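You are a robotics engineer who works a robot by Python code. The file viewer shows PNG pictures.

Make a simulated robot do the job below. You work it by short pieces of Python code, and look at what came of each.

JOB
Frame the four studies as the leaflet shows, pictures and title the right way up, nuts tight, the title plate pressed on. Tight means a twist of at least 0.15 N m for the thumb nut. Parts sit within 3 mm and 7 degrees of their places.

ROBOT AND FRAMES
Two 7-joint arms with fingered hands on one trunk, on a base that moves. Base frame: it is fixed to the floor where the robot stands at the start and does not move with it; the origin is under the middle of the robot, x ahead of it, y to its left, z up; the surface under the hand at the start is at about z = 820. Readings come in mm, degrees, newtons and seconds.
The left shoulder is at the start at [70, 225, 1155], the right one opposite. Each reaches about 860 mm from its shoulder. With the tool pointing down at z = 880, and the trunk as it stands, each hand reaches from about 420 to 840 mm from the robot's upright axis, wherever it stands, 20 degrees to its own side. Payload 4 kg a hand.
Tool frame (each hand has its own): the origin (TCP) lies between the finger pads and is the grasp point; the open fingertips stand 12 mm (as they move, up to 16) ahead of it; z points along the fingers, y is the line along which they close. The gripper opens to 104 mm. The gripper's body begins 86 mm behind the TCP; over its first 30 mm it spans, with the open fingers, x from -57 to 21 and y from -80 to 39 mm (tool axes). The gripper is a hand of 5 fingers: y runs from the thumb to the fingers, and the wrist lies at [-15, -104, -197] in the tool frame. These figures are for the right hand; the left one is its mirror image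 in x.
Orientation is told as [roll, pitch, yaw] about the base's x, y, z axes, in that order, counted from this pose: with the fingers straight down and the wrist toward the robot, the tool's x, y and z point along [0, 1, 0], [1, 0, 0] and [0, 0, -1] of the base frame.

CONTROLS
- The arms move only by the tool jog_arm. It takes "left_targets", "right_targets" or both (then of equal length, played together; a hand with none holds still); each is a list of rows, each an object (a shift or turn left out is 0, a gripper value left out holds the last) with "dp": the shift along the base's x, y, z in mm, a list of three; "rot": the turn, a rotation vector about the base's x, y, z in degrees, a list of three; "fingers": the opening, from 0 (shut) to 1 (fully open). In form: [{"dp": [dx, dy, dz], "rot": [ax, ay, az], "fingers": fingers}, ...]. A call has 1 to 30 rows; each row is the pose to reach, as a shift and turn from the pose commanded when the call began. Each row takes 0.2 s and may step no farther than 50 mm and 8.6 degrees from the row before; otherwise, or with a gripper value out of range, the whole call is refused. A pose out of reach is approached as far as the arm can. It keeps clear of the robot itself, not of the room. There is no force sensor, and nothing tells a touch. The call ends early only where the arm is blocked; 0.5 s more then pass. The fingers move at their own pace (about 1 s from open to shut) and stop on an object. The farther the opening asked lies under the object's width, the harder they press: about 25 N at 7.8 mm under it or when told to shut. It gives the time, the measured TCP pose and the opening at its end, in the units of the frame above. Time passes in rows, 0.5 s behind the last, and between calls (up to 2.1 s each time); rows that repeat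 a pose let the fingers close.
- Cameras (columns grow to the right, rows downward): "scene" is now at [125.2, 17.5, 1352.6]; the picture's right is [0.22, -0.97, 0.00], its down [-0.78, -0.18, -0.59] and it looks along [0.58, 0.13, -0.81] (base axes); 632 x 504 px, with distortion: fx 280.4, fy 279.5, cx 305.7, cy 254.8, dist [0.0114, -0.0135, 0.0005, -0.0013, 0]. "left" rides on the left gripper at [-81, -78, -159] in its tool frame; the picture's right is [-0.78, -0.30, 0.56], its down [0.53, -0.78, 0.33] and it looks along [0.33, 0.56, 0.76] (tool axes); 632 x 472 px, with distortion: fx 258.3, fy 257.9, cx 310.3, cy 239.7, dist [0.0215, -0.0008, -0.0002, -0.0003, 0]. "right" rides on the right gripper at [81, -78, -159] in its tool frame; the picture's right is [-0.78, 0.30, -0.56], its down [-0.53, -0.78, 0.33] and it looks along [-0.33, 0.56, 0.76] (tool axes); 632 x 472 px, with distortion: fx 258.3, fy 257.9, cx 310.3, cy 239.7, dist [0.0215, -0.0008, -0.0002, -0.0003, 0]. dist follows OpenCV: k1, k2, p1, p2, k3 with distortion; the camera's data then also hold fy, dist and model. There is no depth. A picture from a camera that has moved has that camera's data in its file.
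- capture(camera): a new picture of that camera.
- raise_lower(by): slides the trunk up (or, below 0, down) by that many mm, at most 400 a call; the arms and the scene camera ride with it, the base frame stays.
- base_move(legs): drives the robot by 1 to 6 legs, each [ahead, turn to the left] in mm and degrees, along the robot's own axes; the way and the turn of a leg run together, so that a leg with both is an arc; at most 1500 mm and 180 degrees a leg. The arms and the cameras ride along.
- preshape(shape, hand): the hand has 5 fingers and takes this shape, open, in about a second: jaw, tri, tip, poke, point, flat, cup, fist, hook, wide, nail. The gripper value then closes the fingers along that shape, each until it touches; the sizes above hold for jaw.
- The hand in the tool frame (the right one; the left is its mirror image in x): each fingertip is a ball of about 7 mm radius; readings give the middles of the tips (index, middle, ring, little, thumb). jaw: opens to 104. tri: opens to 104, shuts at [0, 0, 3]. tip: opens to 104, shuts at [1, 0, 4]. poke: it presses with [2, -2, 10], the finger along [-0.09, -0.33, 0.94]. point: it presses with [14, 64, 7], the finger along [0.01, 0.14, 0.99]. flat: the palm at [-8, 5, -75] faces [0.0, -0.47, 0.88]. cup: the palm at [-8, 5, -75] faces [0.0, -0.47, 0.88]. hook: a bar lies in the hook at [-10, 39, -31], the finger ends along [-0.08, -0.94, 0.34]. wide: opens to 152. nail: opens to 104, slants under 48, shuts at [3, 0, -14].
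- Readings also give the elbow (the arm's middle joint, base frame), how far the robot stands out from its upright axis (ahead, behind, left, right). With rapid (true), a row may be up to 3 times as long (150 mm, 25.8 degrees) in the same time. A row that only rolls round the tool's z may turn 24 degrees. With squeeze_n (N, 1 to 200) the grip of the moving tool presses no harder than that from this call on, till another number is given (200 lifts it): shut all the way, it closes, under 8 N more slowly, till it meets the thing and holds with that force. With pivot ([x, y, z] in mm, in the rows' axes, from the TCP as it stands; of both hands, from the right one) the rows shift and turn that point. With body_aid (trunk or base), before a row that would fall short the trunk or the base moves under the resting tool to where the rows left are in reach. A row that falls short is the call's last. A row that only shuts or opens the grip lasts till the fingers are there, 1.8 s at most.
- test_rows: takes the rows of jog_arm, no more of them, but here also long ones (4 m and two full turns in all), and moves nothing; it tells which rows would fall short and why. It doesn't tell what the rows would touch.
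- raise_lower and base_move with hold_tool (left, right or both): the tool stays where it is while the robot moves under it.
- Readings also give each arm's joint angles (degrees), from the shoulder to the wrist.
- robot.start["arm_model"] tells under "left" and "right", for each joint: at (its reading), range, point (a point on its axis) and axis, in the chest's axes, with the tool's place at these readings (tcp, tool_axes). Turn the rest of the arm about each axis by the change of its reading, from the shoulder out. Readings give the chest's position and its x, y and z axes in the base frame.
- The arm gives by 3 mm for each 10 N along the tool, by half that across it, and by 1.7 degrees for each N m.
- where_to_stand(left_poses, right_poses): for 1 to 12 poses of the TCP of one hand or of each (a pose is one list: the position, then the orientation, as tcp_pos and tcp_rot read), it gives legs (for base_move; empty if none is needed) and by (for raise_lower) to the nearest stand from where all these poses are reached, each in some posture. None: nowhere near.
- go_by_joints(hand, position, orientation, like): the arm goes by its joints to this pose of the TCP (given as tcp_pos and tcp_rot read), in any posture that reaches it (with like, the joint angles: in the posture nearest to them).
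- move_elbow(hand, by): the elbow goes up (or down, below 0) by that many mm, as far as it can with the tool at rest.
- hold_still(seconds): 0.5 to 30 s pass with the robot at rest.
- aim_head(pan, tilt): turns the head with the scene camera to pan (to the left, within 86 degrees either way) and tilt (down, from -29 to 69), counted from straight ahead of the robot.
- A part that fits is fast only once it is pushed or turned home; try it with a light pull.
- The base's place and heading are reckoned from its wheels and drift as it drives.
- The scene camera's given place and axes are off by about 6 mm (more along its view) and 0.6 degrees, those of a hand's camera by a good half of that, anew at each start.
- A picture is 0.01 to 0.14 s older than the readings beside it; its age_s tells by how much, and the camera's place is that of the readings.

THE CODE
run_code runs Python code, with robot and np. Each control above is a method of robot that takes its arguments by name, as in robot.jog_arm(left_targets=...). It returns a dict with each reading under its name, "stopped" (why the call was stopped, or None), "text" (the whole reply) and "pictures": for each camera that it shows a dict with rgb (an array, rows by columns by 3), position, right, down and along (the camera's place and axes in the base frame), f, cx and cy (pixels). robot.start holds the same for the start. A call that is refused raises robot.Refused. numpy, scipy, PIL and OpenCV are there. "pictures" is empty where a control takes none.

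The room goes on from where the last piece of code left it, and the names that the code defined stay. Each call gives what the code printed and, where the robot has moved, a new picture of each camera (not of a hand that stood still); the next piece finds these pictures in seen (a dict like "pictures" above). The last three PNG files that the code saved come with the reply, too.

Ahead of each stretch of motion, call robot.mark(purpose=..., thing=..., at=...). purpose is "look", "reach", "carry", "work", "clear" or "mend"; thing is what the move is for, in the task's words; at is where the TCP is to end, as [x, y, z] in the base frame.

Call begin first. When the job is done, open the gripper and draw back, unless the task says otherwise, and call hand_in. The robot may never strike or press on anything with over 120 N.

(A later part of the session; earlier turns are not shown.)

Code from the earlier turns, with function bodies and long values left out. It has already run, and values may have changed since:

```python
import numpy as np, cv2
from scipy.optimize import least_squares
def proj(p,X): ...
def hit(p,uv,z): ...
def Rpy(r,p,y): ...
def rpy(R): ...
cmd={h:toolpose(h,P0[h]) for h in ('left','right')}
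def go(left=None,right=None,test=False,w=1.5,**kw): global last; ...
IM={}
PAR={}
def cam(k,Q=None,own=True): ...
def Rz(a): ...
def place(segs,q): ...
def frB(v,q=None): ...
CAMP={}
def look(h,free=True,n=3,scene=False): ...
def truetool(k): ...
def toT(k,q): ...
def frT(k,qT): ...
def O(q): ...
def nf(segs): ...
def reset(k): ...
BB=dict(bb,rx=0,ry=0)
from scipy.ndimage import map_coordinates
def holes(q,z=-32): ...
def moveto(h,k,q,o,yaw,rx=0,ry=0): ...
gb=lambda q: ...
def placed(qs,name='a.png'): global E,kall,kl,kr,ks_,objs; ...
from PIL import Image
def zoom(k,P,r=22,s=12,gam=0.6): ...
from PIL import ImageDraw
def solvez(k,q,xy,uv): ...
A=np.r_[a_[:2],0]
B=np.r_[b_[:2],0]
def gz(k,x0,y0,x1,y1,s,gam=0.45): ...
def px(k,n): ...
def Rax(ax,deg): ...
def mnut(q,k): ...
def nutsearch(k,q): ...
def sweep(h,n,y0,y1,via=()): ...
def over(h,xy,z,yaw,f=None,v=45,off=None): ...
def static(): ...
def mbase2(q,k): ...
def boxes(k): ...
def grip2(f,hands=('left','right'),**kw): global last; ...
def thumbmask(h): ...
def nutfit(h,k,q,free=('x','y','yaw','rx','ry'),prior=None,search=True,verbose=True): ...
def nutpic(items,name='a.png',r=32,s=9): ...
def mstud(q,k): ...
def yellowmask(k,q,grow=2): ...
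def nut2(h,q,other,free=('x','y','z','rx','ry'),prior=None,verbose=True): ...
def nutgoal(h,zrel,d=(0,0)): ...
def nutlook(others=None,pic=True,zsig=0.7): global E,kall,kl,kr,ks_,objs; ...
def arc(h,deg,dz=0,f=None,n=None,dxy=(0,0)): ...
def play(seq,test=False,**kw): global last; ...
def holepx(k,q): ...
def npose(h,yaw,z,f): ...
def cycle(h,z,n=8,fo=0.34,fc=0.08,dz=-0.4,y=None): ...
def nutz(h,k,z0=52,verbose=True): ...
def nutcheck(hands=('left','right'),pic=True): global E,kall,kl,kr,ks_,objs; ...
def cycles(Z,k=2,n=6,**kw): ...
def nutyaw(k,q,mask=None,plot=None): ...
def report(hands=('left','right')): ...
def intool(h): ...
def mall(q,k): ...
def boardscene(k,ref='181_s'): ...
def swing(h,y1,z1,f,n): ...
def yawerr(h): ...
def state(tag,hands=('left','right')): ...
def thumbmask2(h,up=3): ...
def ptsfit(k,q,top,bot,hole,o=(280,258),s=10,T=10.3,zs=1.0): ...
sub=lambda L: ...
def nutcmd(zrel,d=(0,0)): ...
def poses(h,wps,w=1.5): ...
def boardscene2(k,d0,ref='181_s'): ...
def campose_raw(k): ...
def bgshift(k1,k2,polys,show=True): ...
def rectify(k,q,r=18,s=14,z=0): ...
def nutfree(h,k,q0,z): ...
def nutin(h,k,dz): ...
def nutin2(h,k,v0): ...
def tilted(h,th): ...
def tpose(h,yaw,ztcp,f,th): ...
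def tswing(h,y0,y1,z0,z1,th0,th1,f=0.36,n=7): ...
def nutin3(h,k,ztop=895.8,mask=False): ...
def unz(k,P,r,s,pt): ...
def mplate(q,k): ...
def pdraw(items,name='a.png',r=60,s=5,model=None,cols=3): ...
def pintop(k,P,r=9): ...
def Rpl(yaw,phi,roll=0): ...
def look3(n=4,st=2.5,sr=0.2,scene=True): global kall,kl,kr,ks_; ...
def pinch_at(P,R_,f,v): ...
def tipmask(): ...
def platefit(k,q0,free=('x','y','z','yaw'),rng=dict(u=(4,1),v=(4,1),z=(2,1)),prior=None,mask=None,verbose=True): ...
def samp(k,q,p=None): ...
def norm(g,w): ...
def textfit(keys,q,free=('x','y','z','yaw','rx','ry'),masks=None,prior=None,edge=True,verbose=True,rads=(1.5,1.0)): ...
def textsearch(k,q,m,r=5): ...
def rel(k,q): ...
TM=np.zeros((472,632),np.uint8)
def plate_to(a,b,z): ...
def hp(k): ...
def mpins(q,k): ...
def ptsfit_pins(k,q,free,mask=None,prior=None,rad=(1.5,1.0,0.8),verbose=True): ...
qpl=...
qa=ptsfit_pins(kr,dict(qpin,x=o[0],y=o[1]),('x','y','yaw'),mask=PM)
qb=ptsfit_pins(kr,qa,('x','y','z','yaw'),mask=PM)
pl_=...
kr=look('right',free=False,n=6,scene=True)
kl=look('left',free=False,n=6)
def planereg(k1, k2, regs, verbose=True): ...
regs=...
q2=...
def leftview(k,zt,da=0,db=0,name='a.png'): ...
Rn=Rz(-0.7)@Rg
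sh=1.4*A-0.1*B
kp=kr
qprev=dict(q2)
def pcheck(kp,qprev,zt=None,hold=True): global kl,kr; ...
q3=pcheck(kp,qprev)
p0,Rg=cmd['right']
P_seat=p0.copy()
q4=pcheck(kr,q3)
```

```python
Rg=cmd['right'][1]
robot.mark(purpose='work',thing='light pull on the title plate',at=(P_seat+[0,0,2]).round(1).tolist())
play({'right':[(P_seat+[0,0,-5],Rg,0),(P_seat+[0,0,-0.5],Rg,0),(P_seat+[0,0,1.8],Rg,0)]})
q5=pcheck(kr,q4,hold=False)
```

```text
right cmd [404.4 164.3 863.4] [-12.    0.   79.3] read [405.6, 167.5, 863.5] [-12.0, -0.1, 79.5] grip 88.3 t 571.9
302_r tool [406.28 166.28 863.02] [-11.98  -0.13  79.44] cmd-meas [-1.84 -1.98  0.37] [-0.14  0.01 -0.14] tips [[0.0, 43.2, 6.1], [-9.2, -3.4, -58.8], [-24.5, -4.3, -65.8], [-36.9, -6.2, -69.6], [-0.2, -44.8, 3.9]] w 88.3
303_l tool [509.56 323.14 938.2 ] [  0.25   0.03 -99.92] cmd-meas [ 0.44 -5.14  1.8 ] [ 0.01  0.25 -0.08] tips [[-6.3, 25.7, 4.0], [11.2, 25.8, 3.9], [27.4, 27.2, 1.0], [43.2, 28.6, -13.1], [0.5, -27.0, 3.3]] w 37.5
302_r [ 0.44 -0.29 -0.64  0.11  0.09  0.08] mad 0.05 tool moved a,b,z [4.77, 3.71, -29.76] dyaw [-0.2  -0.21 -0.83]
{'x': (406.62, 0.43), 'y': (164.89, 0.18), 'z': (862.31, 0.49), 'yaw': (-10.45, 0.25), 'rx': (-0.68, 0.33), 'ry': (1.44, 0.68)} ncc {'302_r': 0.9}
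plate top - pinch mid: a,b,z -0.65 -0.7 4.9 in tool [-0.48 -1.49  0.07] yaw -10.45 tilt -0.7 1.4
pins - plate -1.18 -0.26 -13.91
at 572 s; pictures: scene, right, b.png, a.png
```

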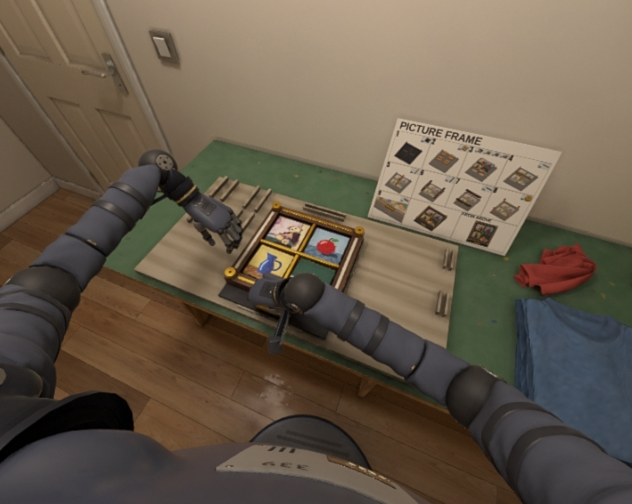

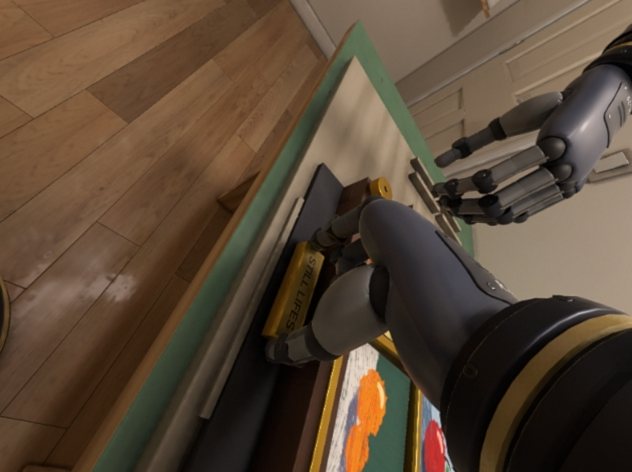

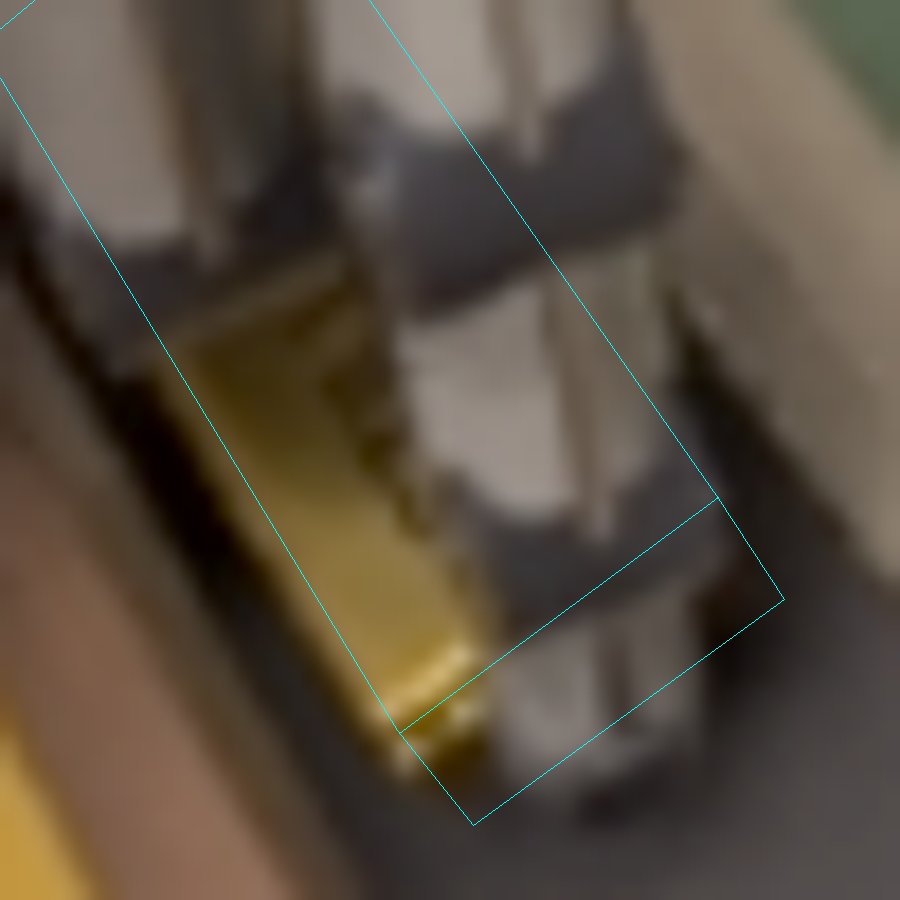

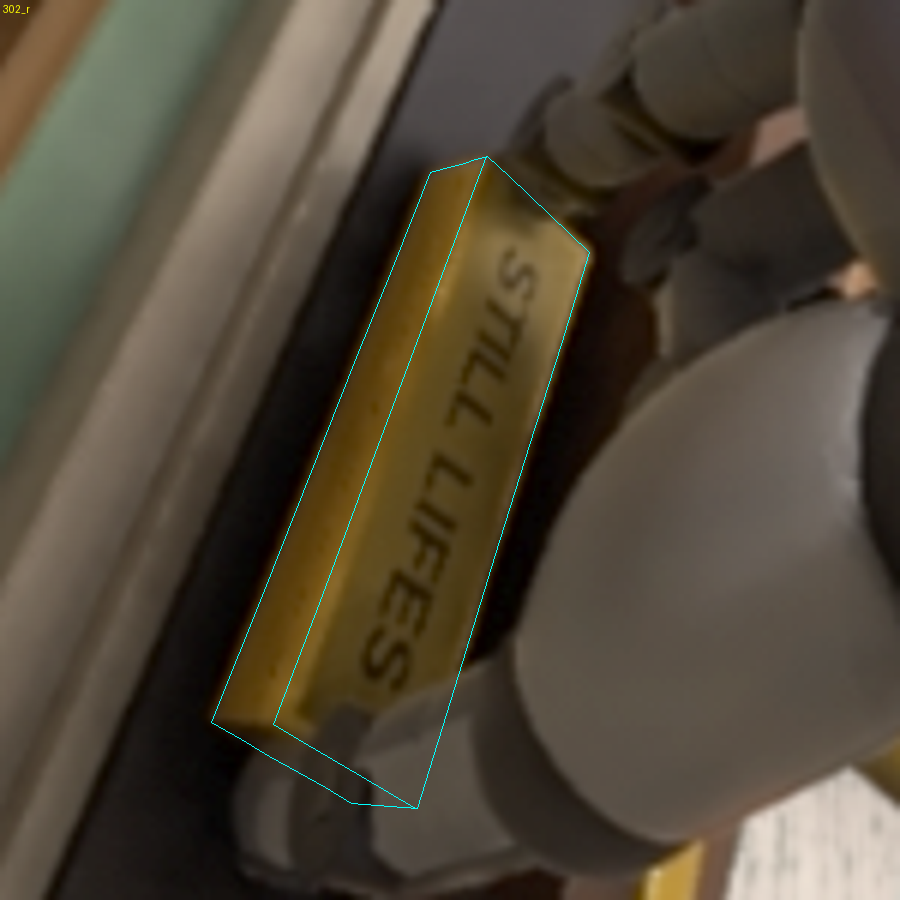

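```python
Rg=cmd['right'][1];P_seat=P_seat-0.3*A
robot.mark(purpose='work',thing='lift the title plate clear and set it back on its pins',at=(P_seat+[0,0,-1.5]).round(1).tolist())
play({'right':[(P_seat+[0,0,z],Rg,0) for z in (6,9.5,9.5,6,2.5,0,-1.2)]},squeeze_n=14)
q6=pcheck(kr,q5)
```

```text
right cmd [404.1 164.4 860.4] [-12.    0.   79.3] read [405.2, 168.8, 864.2] [-12.1, -0.3, 79.5] grip 88.4 t 573.5
304_r tool [405.33 167.85 864.37] [-12.13  -0.33  79.52] cmd-meas [-1.19 -3.5  -3.99] [-0.3   0.19 -0.22] tips [[-0.1, 44.2, 5.5], [-9.2, -3.4, -58.8], [-24.5, -4.3, -65.8], [-36.9, -6.2, -69.6], [-0.2, -44.8, 3.9]] w 88.4
305_l tool [509.25 322.98 938.32] [  0.28   0.05 -99.93] cmd-meas [ 0.75 -4.98  1.68] [-0.01  0.28 -0.07] tips [[-6.3, 25.7, 4.0], [11.2, 25.8, 3.9], [27.4, 27.2, 1.0], [43.2, 28.6, -13.1], [0.5, -27.0, 3.3]] w 37.5
304_r [ 0.97 -0.43 -0.38  0.16  0.11  0.  ] mad 0.05 tool moved a,b,z [4.16, 5.01, -28.13] dyaw [-0.32 -0.44 -0.83]
{'x': (406.13, 0.43), 'y': (167.18, 0.19), 'z': (865.23, 0.48), 'yaw': (-10.38, 0.25), 'rx': (-0.0, 0.33), 'ry': (0.05, 0.7)} ncc {'304_r': 0.92}
plate top - pinch mid: a,b,z -0.91 -0.35 5.88 in tool [-0.49 -0.61 -1.24] yaw -10.38 tilt -0.0 0.0
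pins - plate -0.31 -2.43 -16.83
at 573 s; pictures: scene, b.png, a.png
```

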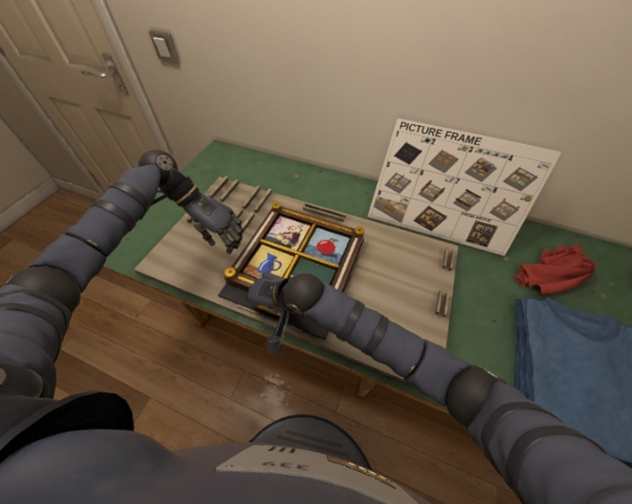

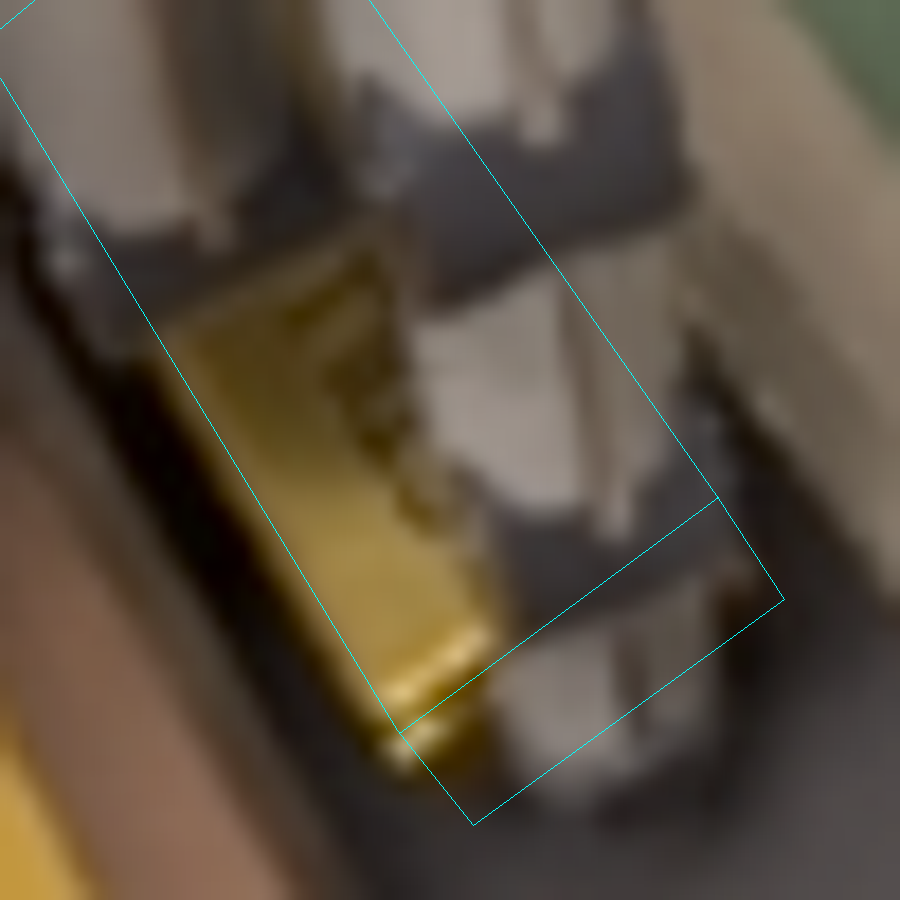

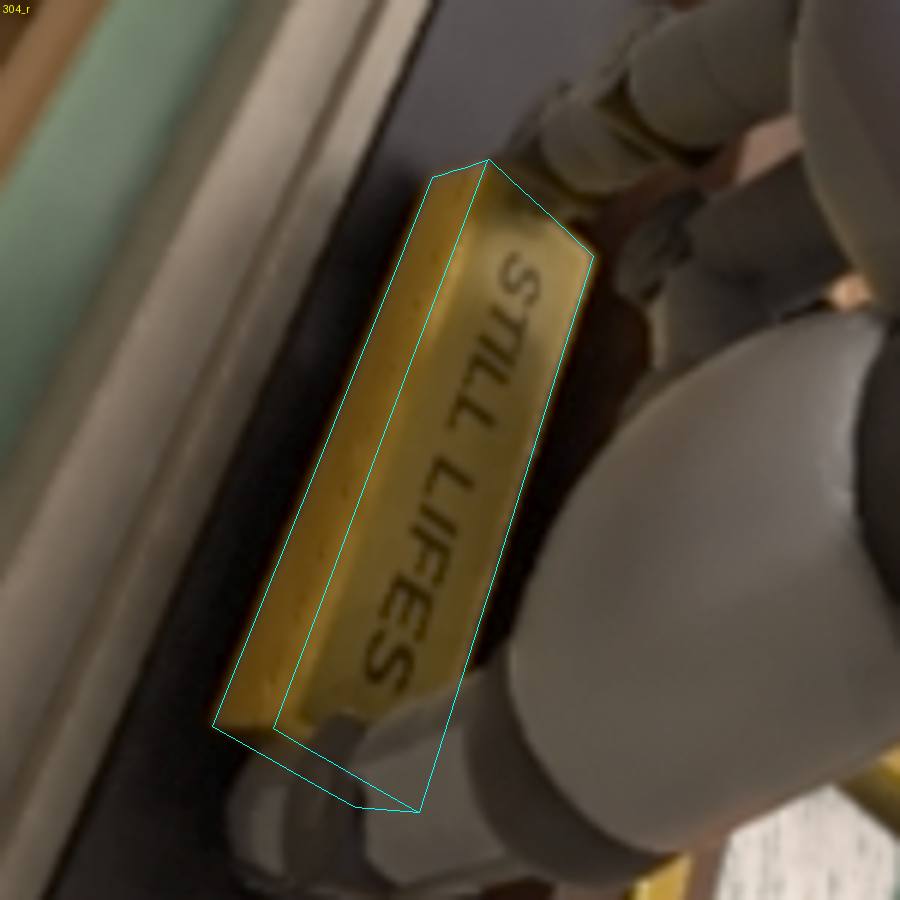

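```python
Rg=cmd['right'][1];P_seat=P_seat+0.5*A-2.0*B
robot.mark(purpose='carry',thing='title plate onto its two pins',at=(P_seat+[0,0,-2]).round(1).tolist())
play({'right':[(P_seat+[0,0,z],Rg,0) for z in (2.5,2.5,0,-2.2)]})
q6=pcheck(kr,q6)
```

```text
right cmd [404.3 162.3 859.4] [-12.    0.   79.3] read [404.8, 165.6, 861.2] [-12.0, -0.1, 79.6] grip 87.4 t 574.7
306_r tool [405.1  165.44 860.41] [-11.99  -0.12  79.53] cmd-meas [-0.81 -3.14 -1.03] [-0.12  0.01 -0.23] tips [[-0.1, 44.2, 5.5], [-9.2, -3.4, -58.8], [-24.5, -4.3, -65.8], [-36.9, -6.2, -69.6], [-0.2, -44.8, 3.9]] w 87.4
307_l tool [509.6  323.14 938.12] [  0.26   0.04 -99.93] cmd-meas [ 0.4  -5.14  1.88] [ 0.01  0.26 -0.07] tips [[-6.3, 25.7, 4.0], [11.2, 25.8, 3.9], [27.4, 27.2, 1.0], [43.2, 28.6, -13.1], [0.5, -27.0, 3.3]] w 37.5
306_r [ 1.38 -0.64 -1.04  0.22  0.06  0.04] mad 0.05 tool moved a,b,z [4.82, 2.7, -32.59] dyaw [-0.22 -0.31 -0.78]
{'x': (406.55, 0.43), 'y': (164.72, 0.19), 'z': (860.01, 0.49), 'yaw': (-10.55, 0.25), 'rx': (-0.14, 0.33), 'ry': (0.6, 0.69)} ncc {'306_r': 0.9}
plate top - pinch mid: a,b,z -0.73 -0.38 5.12 in tool [-0.5  -0.66 -0.46] yaw -10.55 tilt -0.1 0.6
pins - plate -1.14 -0.08 -11.61
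at 575 s; pictures: scene, right, b.png, a.png
```

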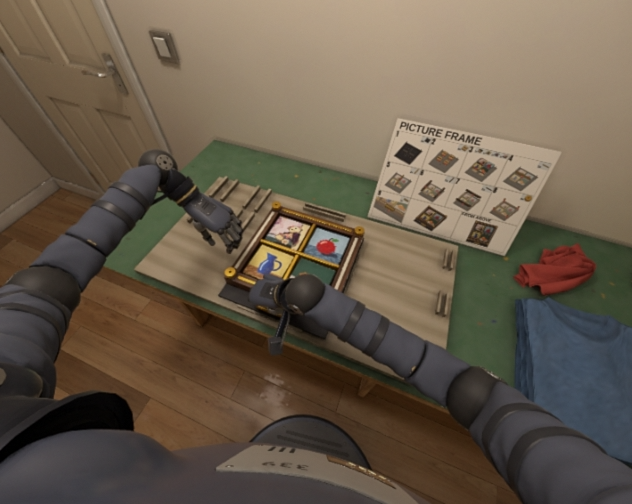

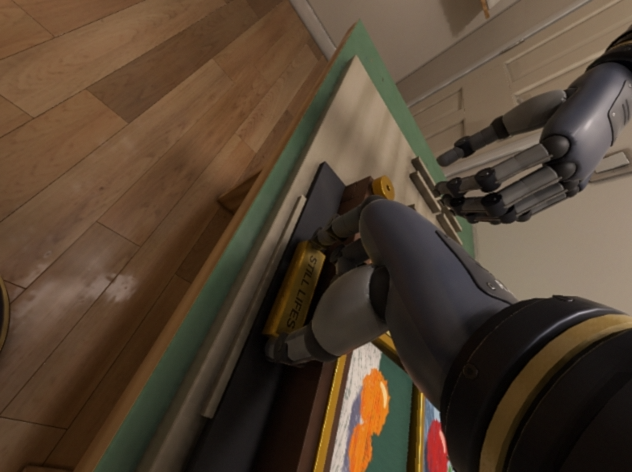

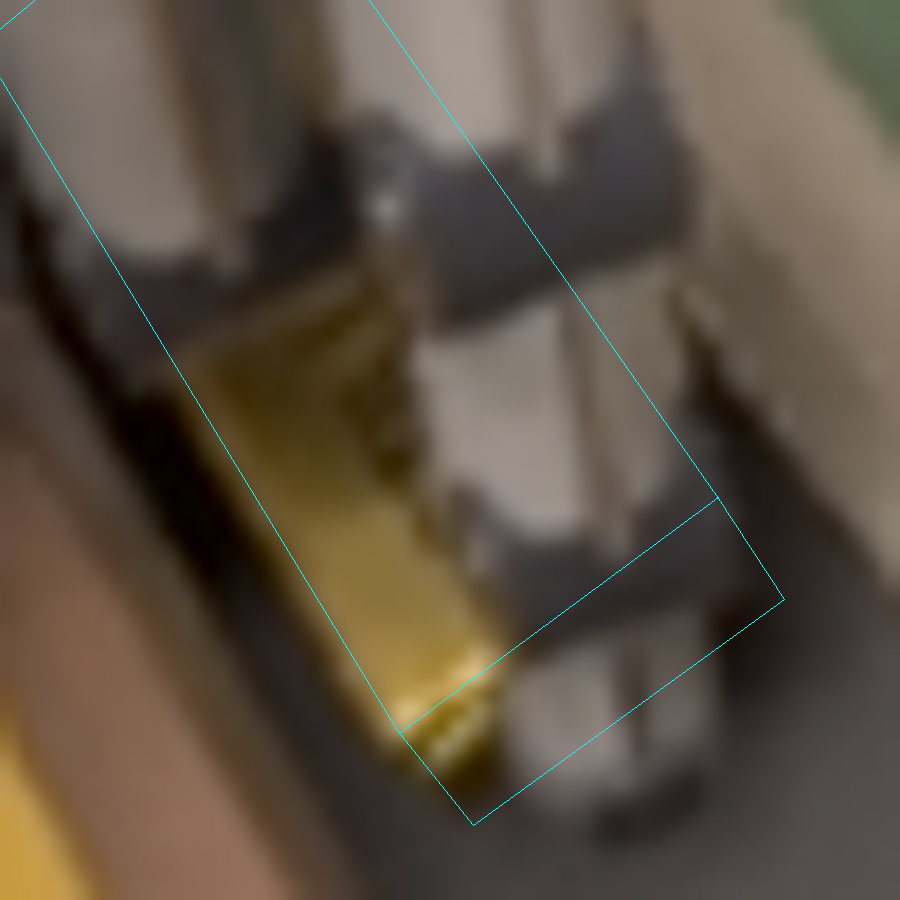

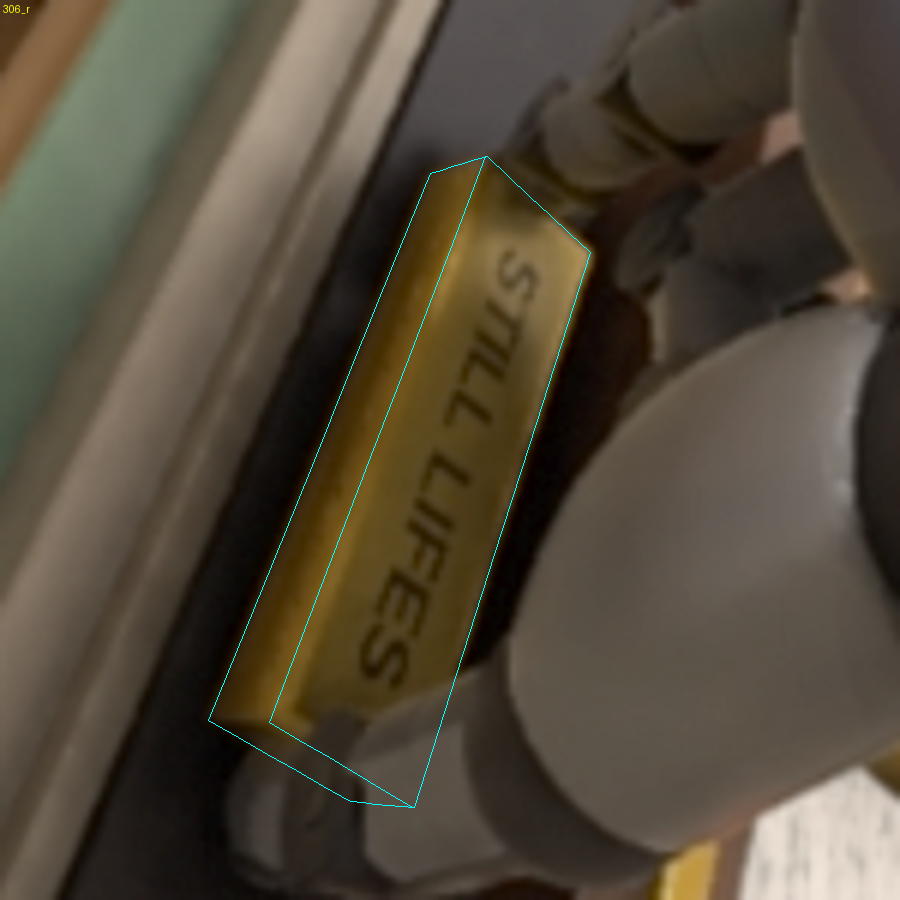

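```python
p0,Rg=cmd['right'];P_grip=p0.copy();R_grip=Rg.copy()
PCc=p0+Rg@np.array([-0.5,-0.66,-0.46])+[0,0,0.3];print(PCc)
Rv=Rpy(0,0,79.3)
robot.mark(purpose='reach',thing='title plate, top over the left pin',at=(PCc+[0,0,20]).round(1).tolist())
play({'right':[(p0,Rg,0.88)]})
go(right=[(p0+[0,0,16],Rg,0.88,10),(PCc+0.6*A+8*B+[0,0,24],Rpl(79.3,5),0.45,10),(PCc+0.6*A+20*B+[0,0,20],Rv,0.0,6)])
kr=look('right',free=False,n=4,scene=True);kl=look('left',free=False,n=4)
S=Image.new('RGB',(1700,1000));S.paste(gz(kr,225,220,345,372,6,0.5),(0,0));S.paste(gz(kl,300,85,420,210,8,0.6),(730,0));S.save('a.png')
```

```text
[404.55071932 161.57581397 860.23896223]
right cmd [404.3 162.3 859.4] [-12.    0.   79.3] read [405.1, 165.4, 860.7] [-12.0, -0.1, 79.5] grip 89.2 t 575.6
right cmd [408.6 181.2 880.2] [ 0.   0.  79.3] read [409.3, 185.1, 878.7] [0.4, -0.2, 79.6] grip 43.7 q [36.5, -0.9, -66.0, 82.8, 42.0, -62.5, -14.3] t 577.4
308_r tool [408.99 184.19 880.56] [ 0.3  -0.2  79.44] cmd-meas [-0.39 -3.02 -0.32] [-0.26 -0.25 -0.14] tips [[-0.2, 29.0, 4.4], [-8.9, -3.4, -47.0], [-25.4, -7.3, -56.0], [-35.3, -7.9, -61.4], [-0.9, -29.4, 2.8]] w 43.7
309_l tool [509.73 323.31 937.81] [  0.24   0.02 -99.93] cmd-meas [ 0.27 -5.31  2.19] [ 0.02  0.24 -0.07] tips [[-6.3, 25.7, 4.0], [11.2, 25.8, 3.9], [27.4, 27.2, 1.0], [43.2, 28.6, -13.1], [0.5, -27.0, 3.3]] w 37.5
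at 579 s; pictures: scene, right, a.png
```

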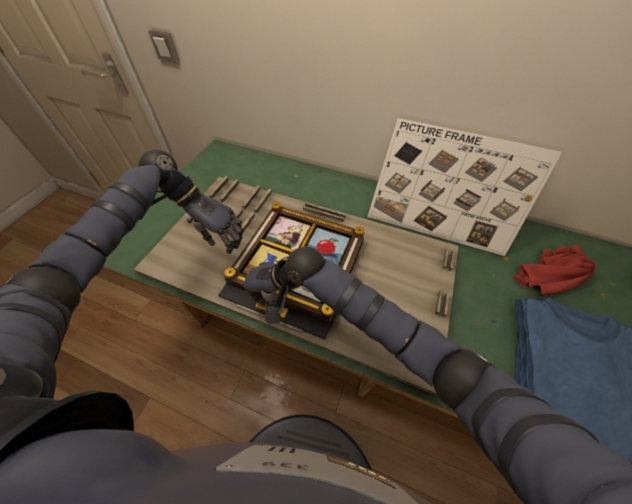

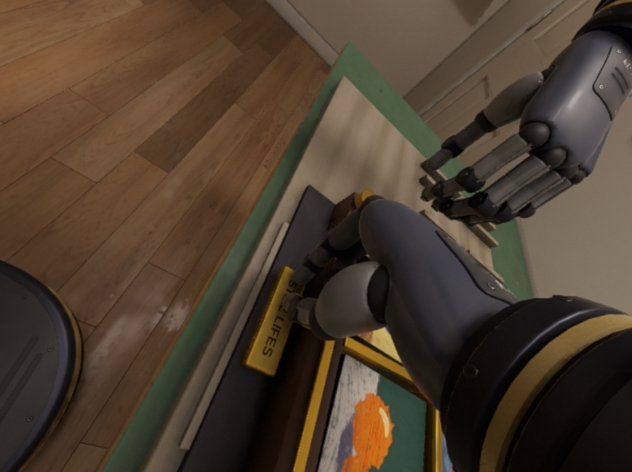

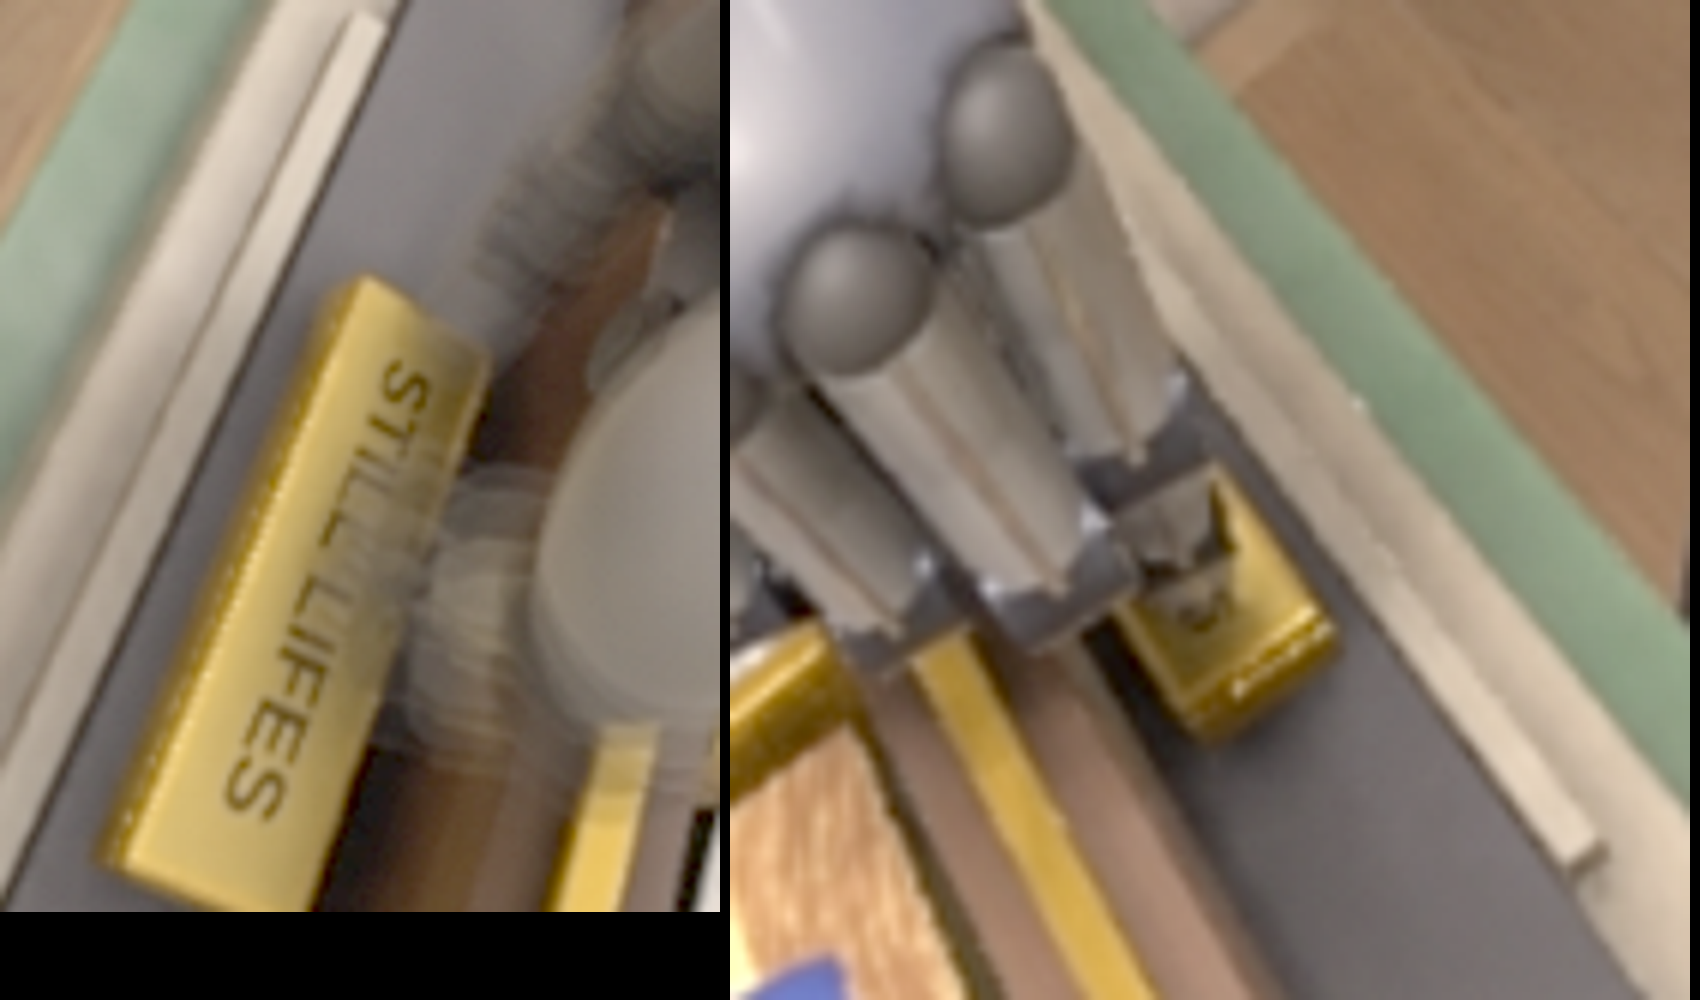

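```python
Pl=PCc+0.6*A+19*B;Pr=PCc+0.6*A-24*B
robot.mark(purpose='work',thing='press the title plate home over its left pin',at=(Pl+[0,0,13]).round(1).tolist())
play({'right':[(Pl+[0,0,z],Rv,0) for z in (15,11.5,7.5,3.5,0.5)]},squeeze_n=25)
kr=look('right',free=False,n=4,scene=True);kl=look('left',free=False,n=4)
S=Image.new('RGB',(1700,1000));S.paste(gz(kr,225,220,345,372,6,0.5),(0,0));S.paste(gz(kl,300,85,420,210,8,0.6),(730,0));S.save('a.png')
```

```text
right cmd [408.4 180.2 860.7] [ 0.   0.  79.3] read [409.7, 184.0, 871.4] [0.1, -0.7, 79.5] grip 0.1 t 580.1
310_r tool [410.17 182.46 870.71] [ 0.19 -0.71 79.4 ] cmd-meas [-1.74 -2.28 -9.97] [-0.73 -0.06 -0.1 ] tips [[2.4, 2.4, 3.7], [-9.3, -3.0, -58.3], [-24.7, -5.6, -63.4], [-36.2, -6.9, -70.4], [-3.2, -3.9, 2.0]] w 0.1
311_l tool [509.5  321.87 938.73] [  0.32   0.09 -99.92] cmd-meas [ 0.5  -3.87  1.27] [-0.04  0.33 -0.08] tips [[-6.3, 25.7, 4.0], [11.2, 25.8, 3.9], [27.4, 27.2, 1.0], [43.2, 28.6, -13.1], [0.5, -27.0, 3.3]] w 37.5
at 580 s; pictures: scene, right, a.png
```

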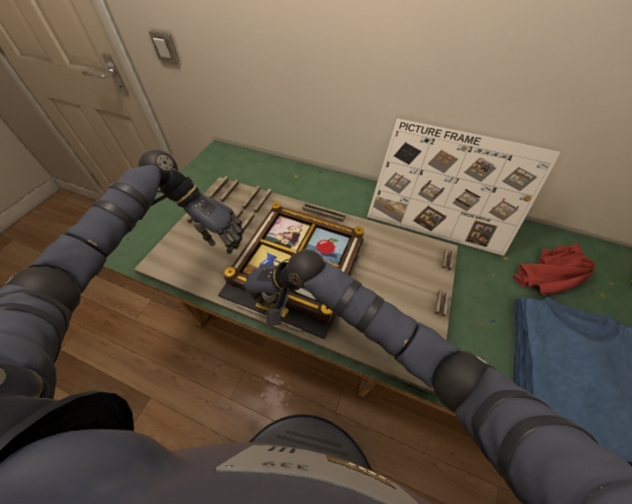

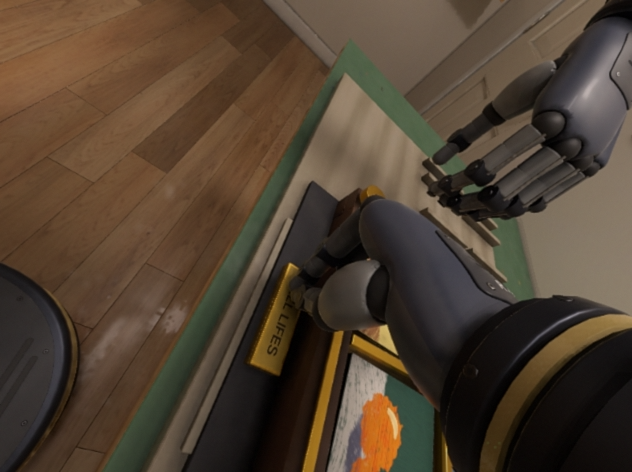

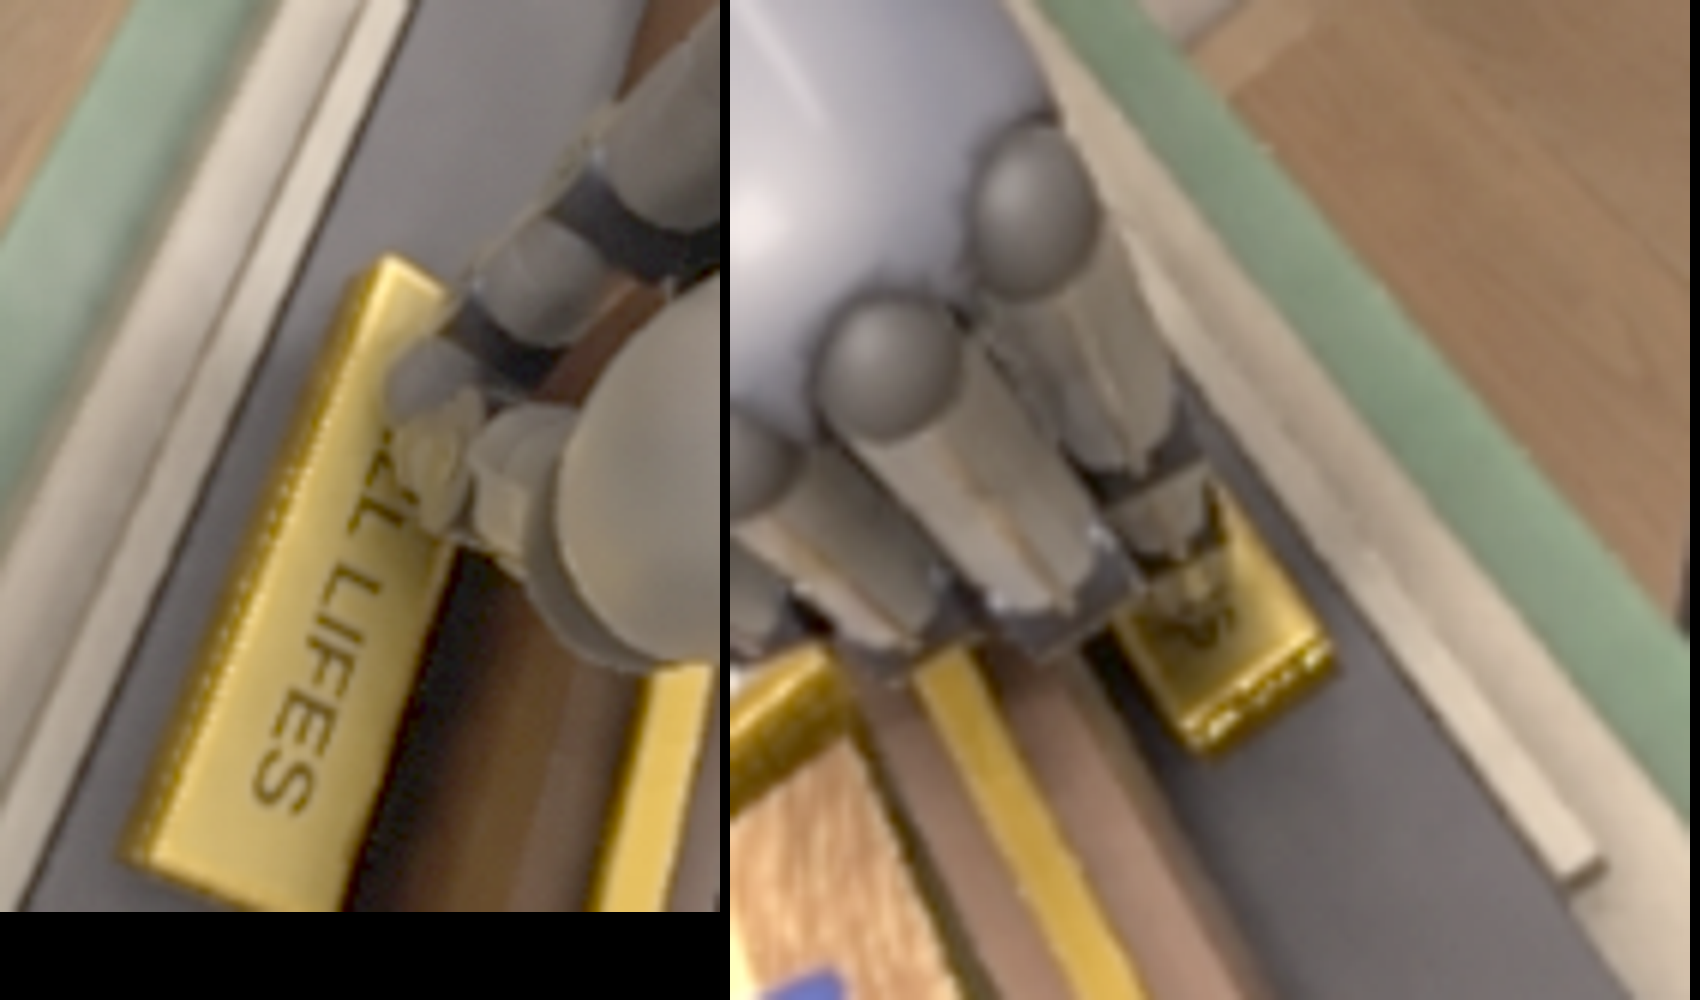

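```python
TM2=np.zeros((472,632),np.uint8);cv2.fillPoly(TM2,[np.array([(286,282),(298,268),(340,190),(632,190),(632,472),(340,472),(330,335),(305,320),(288,308)],np.int32)],1)
def pfit(k,q0,m):
    q=textfit([k],textsearch(k,q0,m,r=2.1),masks={k:m},edge=False,prior=dict(yaw=(-10.45,0.2),ry=(0.4,1.0),x=(406.55,0.15),y=(164.85,0.2)))
    d=O(qa)-O(q);print(k,'pins - plate',(d@A).round(2),(d@B).round(2),d[2].round(2));return q
TM3=np.zeros((472,632),np.uint8);cv2.fillPoly(TM3,[np.array([(296,270),(298,262),(340,190),(632,190),(632,472),(340,472),(325,350),(285,345),(280,315),(292,292)],np.int32)],1)
for k,m in (('308_r',TM3),('310_r',TM2)):
    planereg('294_r',k,regs);qq=pfit(k,q6,m)
for k,m in (('300_r',TM),('306_r',TM)): pfit(k,q6,m)
for k in ('309_l','311_l'): bgshift('291_l',k,[p for i,p in enumerate(pl_) if i!=2])
S=Image.new('RGB',(1600,800));S.paste(gz('309_l',340,145,390,195,16,0.6),(0,0));S.paste(gz('311_l',340,147,390,197,16,0.6),(800,0));S.save('a.png')
```

```text
308_r [-1.08  0.11  2.2  -0.04 -0.08  0.11] mad 0.08 tool moved a,b,z [3.24, 21.64, -9.21] dyaw [11.89 -0.16 -0.81]
{'x': (405.73, 0.13), 'y': (165.79, 0.06), 'z': (860.65, 0.26), 'yaw': (-9.59, 0.16), 'rx': (1.96, 0.39), 'ry': (-0.23, 0.86)} ncc {'308_r': 0.85}
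308_r pins - plate -0.15 -0.99 -12.25
310_r [-1.7   0.87  2.91 -0.   -0.13  0.1 ] mad 0.08 tool moved a,b,z [4.11, 20.91, -18.22] dyaw [11.73 -0.72 -0.85]
{'x': (406.08, 0.13), 'y': (165.52, 0.06), 'z': (859.05, 0.27), 'yaw': (-10.12, 0.18), 'rx': (-0.34, 0.49), 'ry': (0.83, 0.81)} ncc {'310_r': 0.9}
310_r pins - plate -0.54 -0.79 -10.65
{'x': (406.52, 0.13), 'y': (164.96, 0.06), 'z': (859.53, 0.15), 'yaw': (-10.44, 0.13), 'rx': (0.11, 0.17), 'ry': (0.46, 0.59)} ncc {'300_r': 0.9}
300_r pins - plate -1.07 -0.31 -11.13
{'x': (406.58, 0.13), 'y': (164.74, 0.06), 'z': (859.97, 0.15), 'yaw': (-10.52, 0.13), 'rx': (-0.12, 0.17), 'ry': (0.58, 0.59)} ncc {'306_r': 0.9}
306_r pins - plate -1.17 -0.1 -11.57
291_l -> 309_l n 114 dt [-0.14  0.17  0.01] drot [-0.014 -0.004 -0.005] sd [0.026 0.012 0.03  0.002 0.003 0.002] mad 0.028
291_l -> 311_l n 114 dt [-1.42 -1.02  0.95] drot [ 0.063 -0.109 -0.017] sd [0.061 0.031 0.073 0.006 0.007 0.005] mad 0.056
at 580 s; pictures: a.png
```

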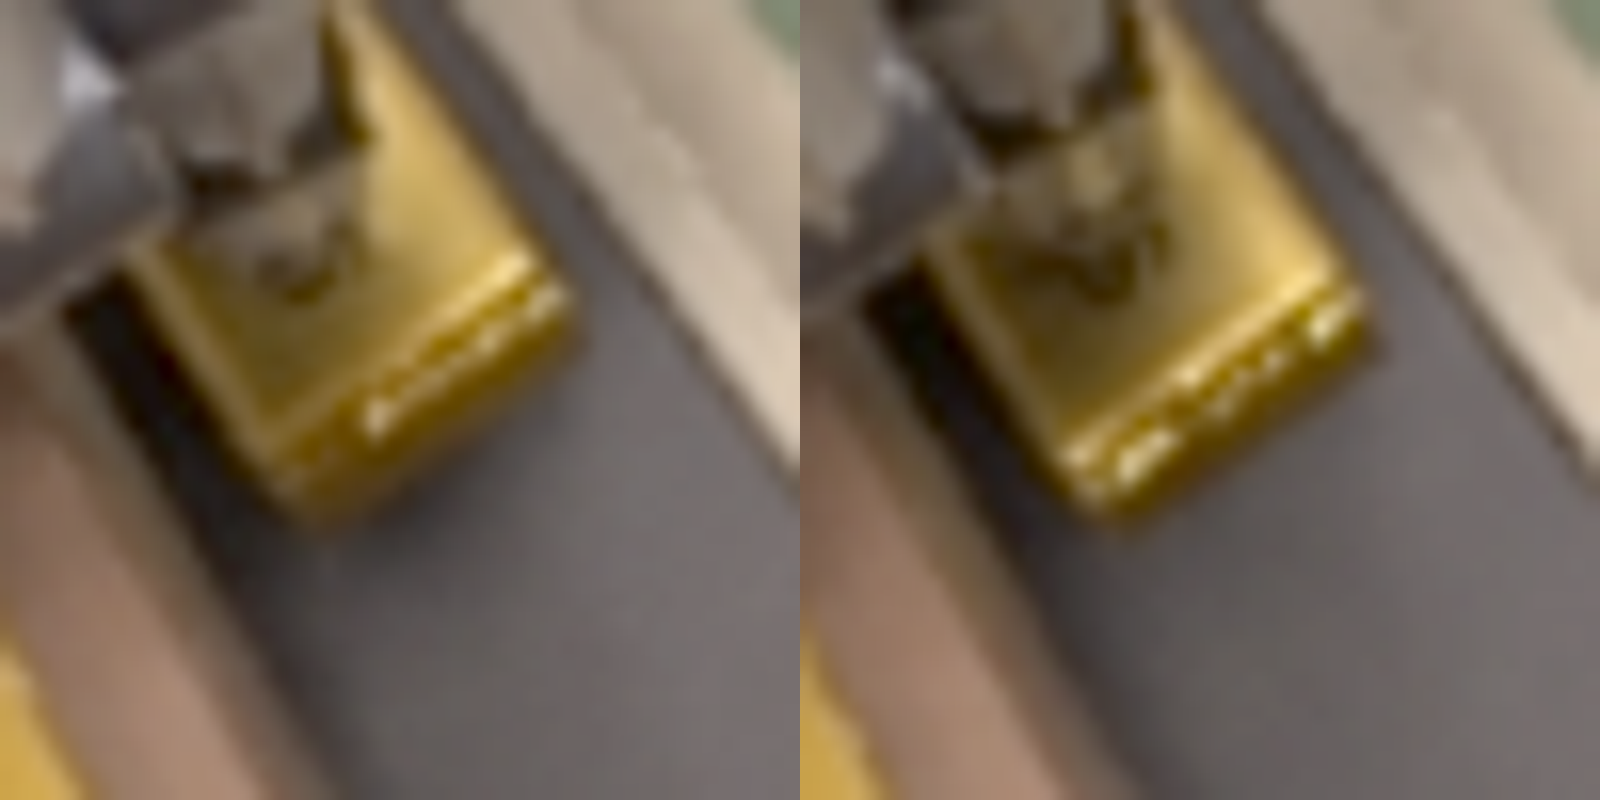

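```python
robot.mark(purpose='work',thing='press the title plate home over its right pin',at=(Pr+[0,0,11]).round(1).tolist())
s=[(Pl+[0,0,9],Rv,0),(Pl-3*B+[0,0,17],Rv,0),((Pl+Pr)/2+[0,0,19],Rv,0),(Pr+3*B+[0,0,18],Rv,0),(Pr+[0,0,15],Rv,0)]+[(Pr+[0,0,z],Rv,0) for z in (11,7,3,-0.8)]
play({'right':s})
kr=look('right',free=False,n=4,scene=True);kl=look('left',free=False,n=4)
S=Image.new('RGB',(1700,1000));S.paste(gz(kr,245,200,365,352,6,0.5),(0,0));S.paste(gz(kl,300,85,420,210,8,0.6),(730,0));S.save('a.png')
```

```text
right cmd [401.  137.8 859.4] [ 0.   0.  79.3] read [402.5, 140.4, 866.6] [0.1, -0.6, 79.5] grip 0.1 t 582.4
312_r tool [401.6  140.24 866.6 ] [ 0.11 -0.55 79.5 ] cmd-meas [-0.6  -2.41 -7.16] [-0.56 -0.01 -0.21] tips [[5.4, -12.9, -2.2], [-9.2, -2.0, -59.2], [-24.2, -3.8, -66.2], [-36.6, -4.9, -70.1], [-5.8, 7.8, -3.4]] w 0.1
313_l tool [508.65 320.94 939.65] [   0.3     0.05 -100.03] cmd-meas [ 1.35 -2.94  0.35] [0.   0.3  0.03] tips [[-6.3, 25.7, 4.0], [11.2, 25.8, 3.9], [27.4, 27.2, 1.0], [43.2, 28.6, -13.1], [0.5, -27.0, 3.3]] w 37.5
at 582 s; pictures: scene, right, a.png
```

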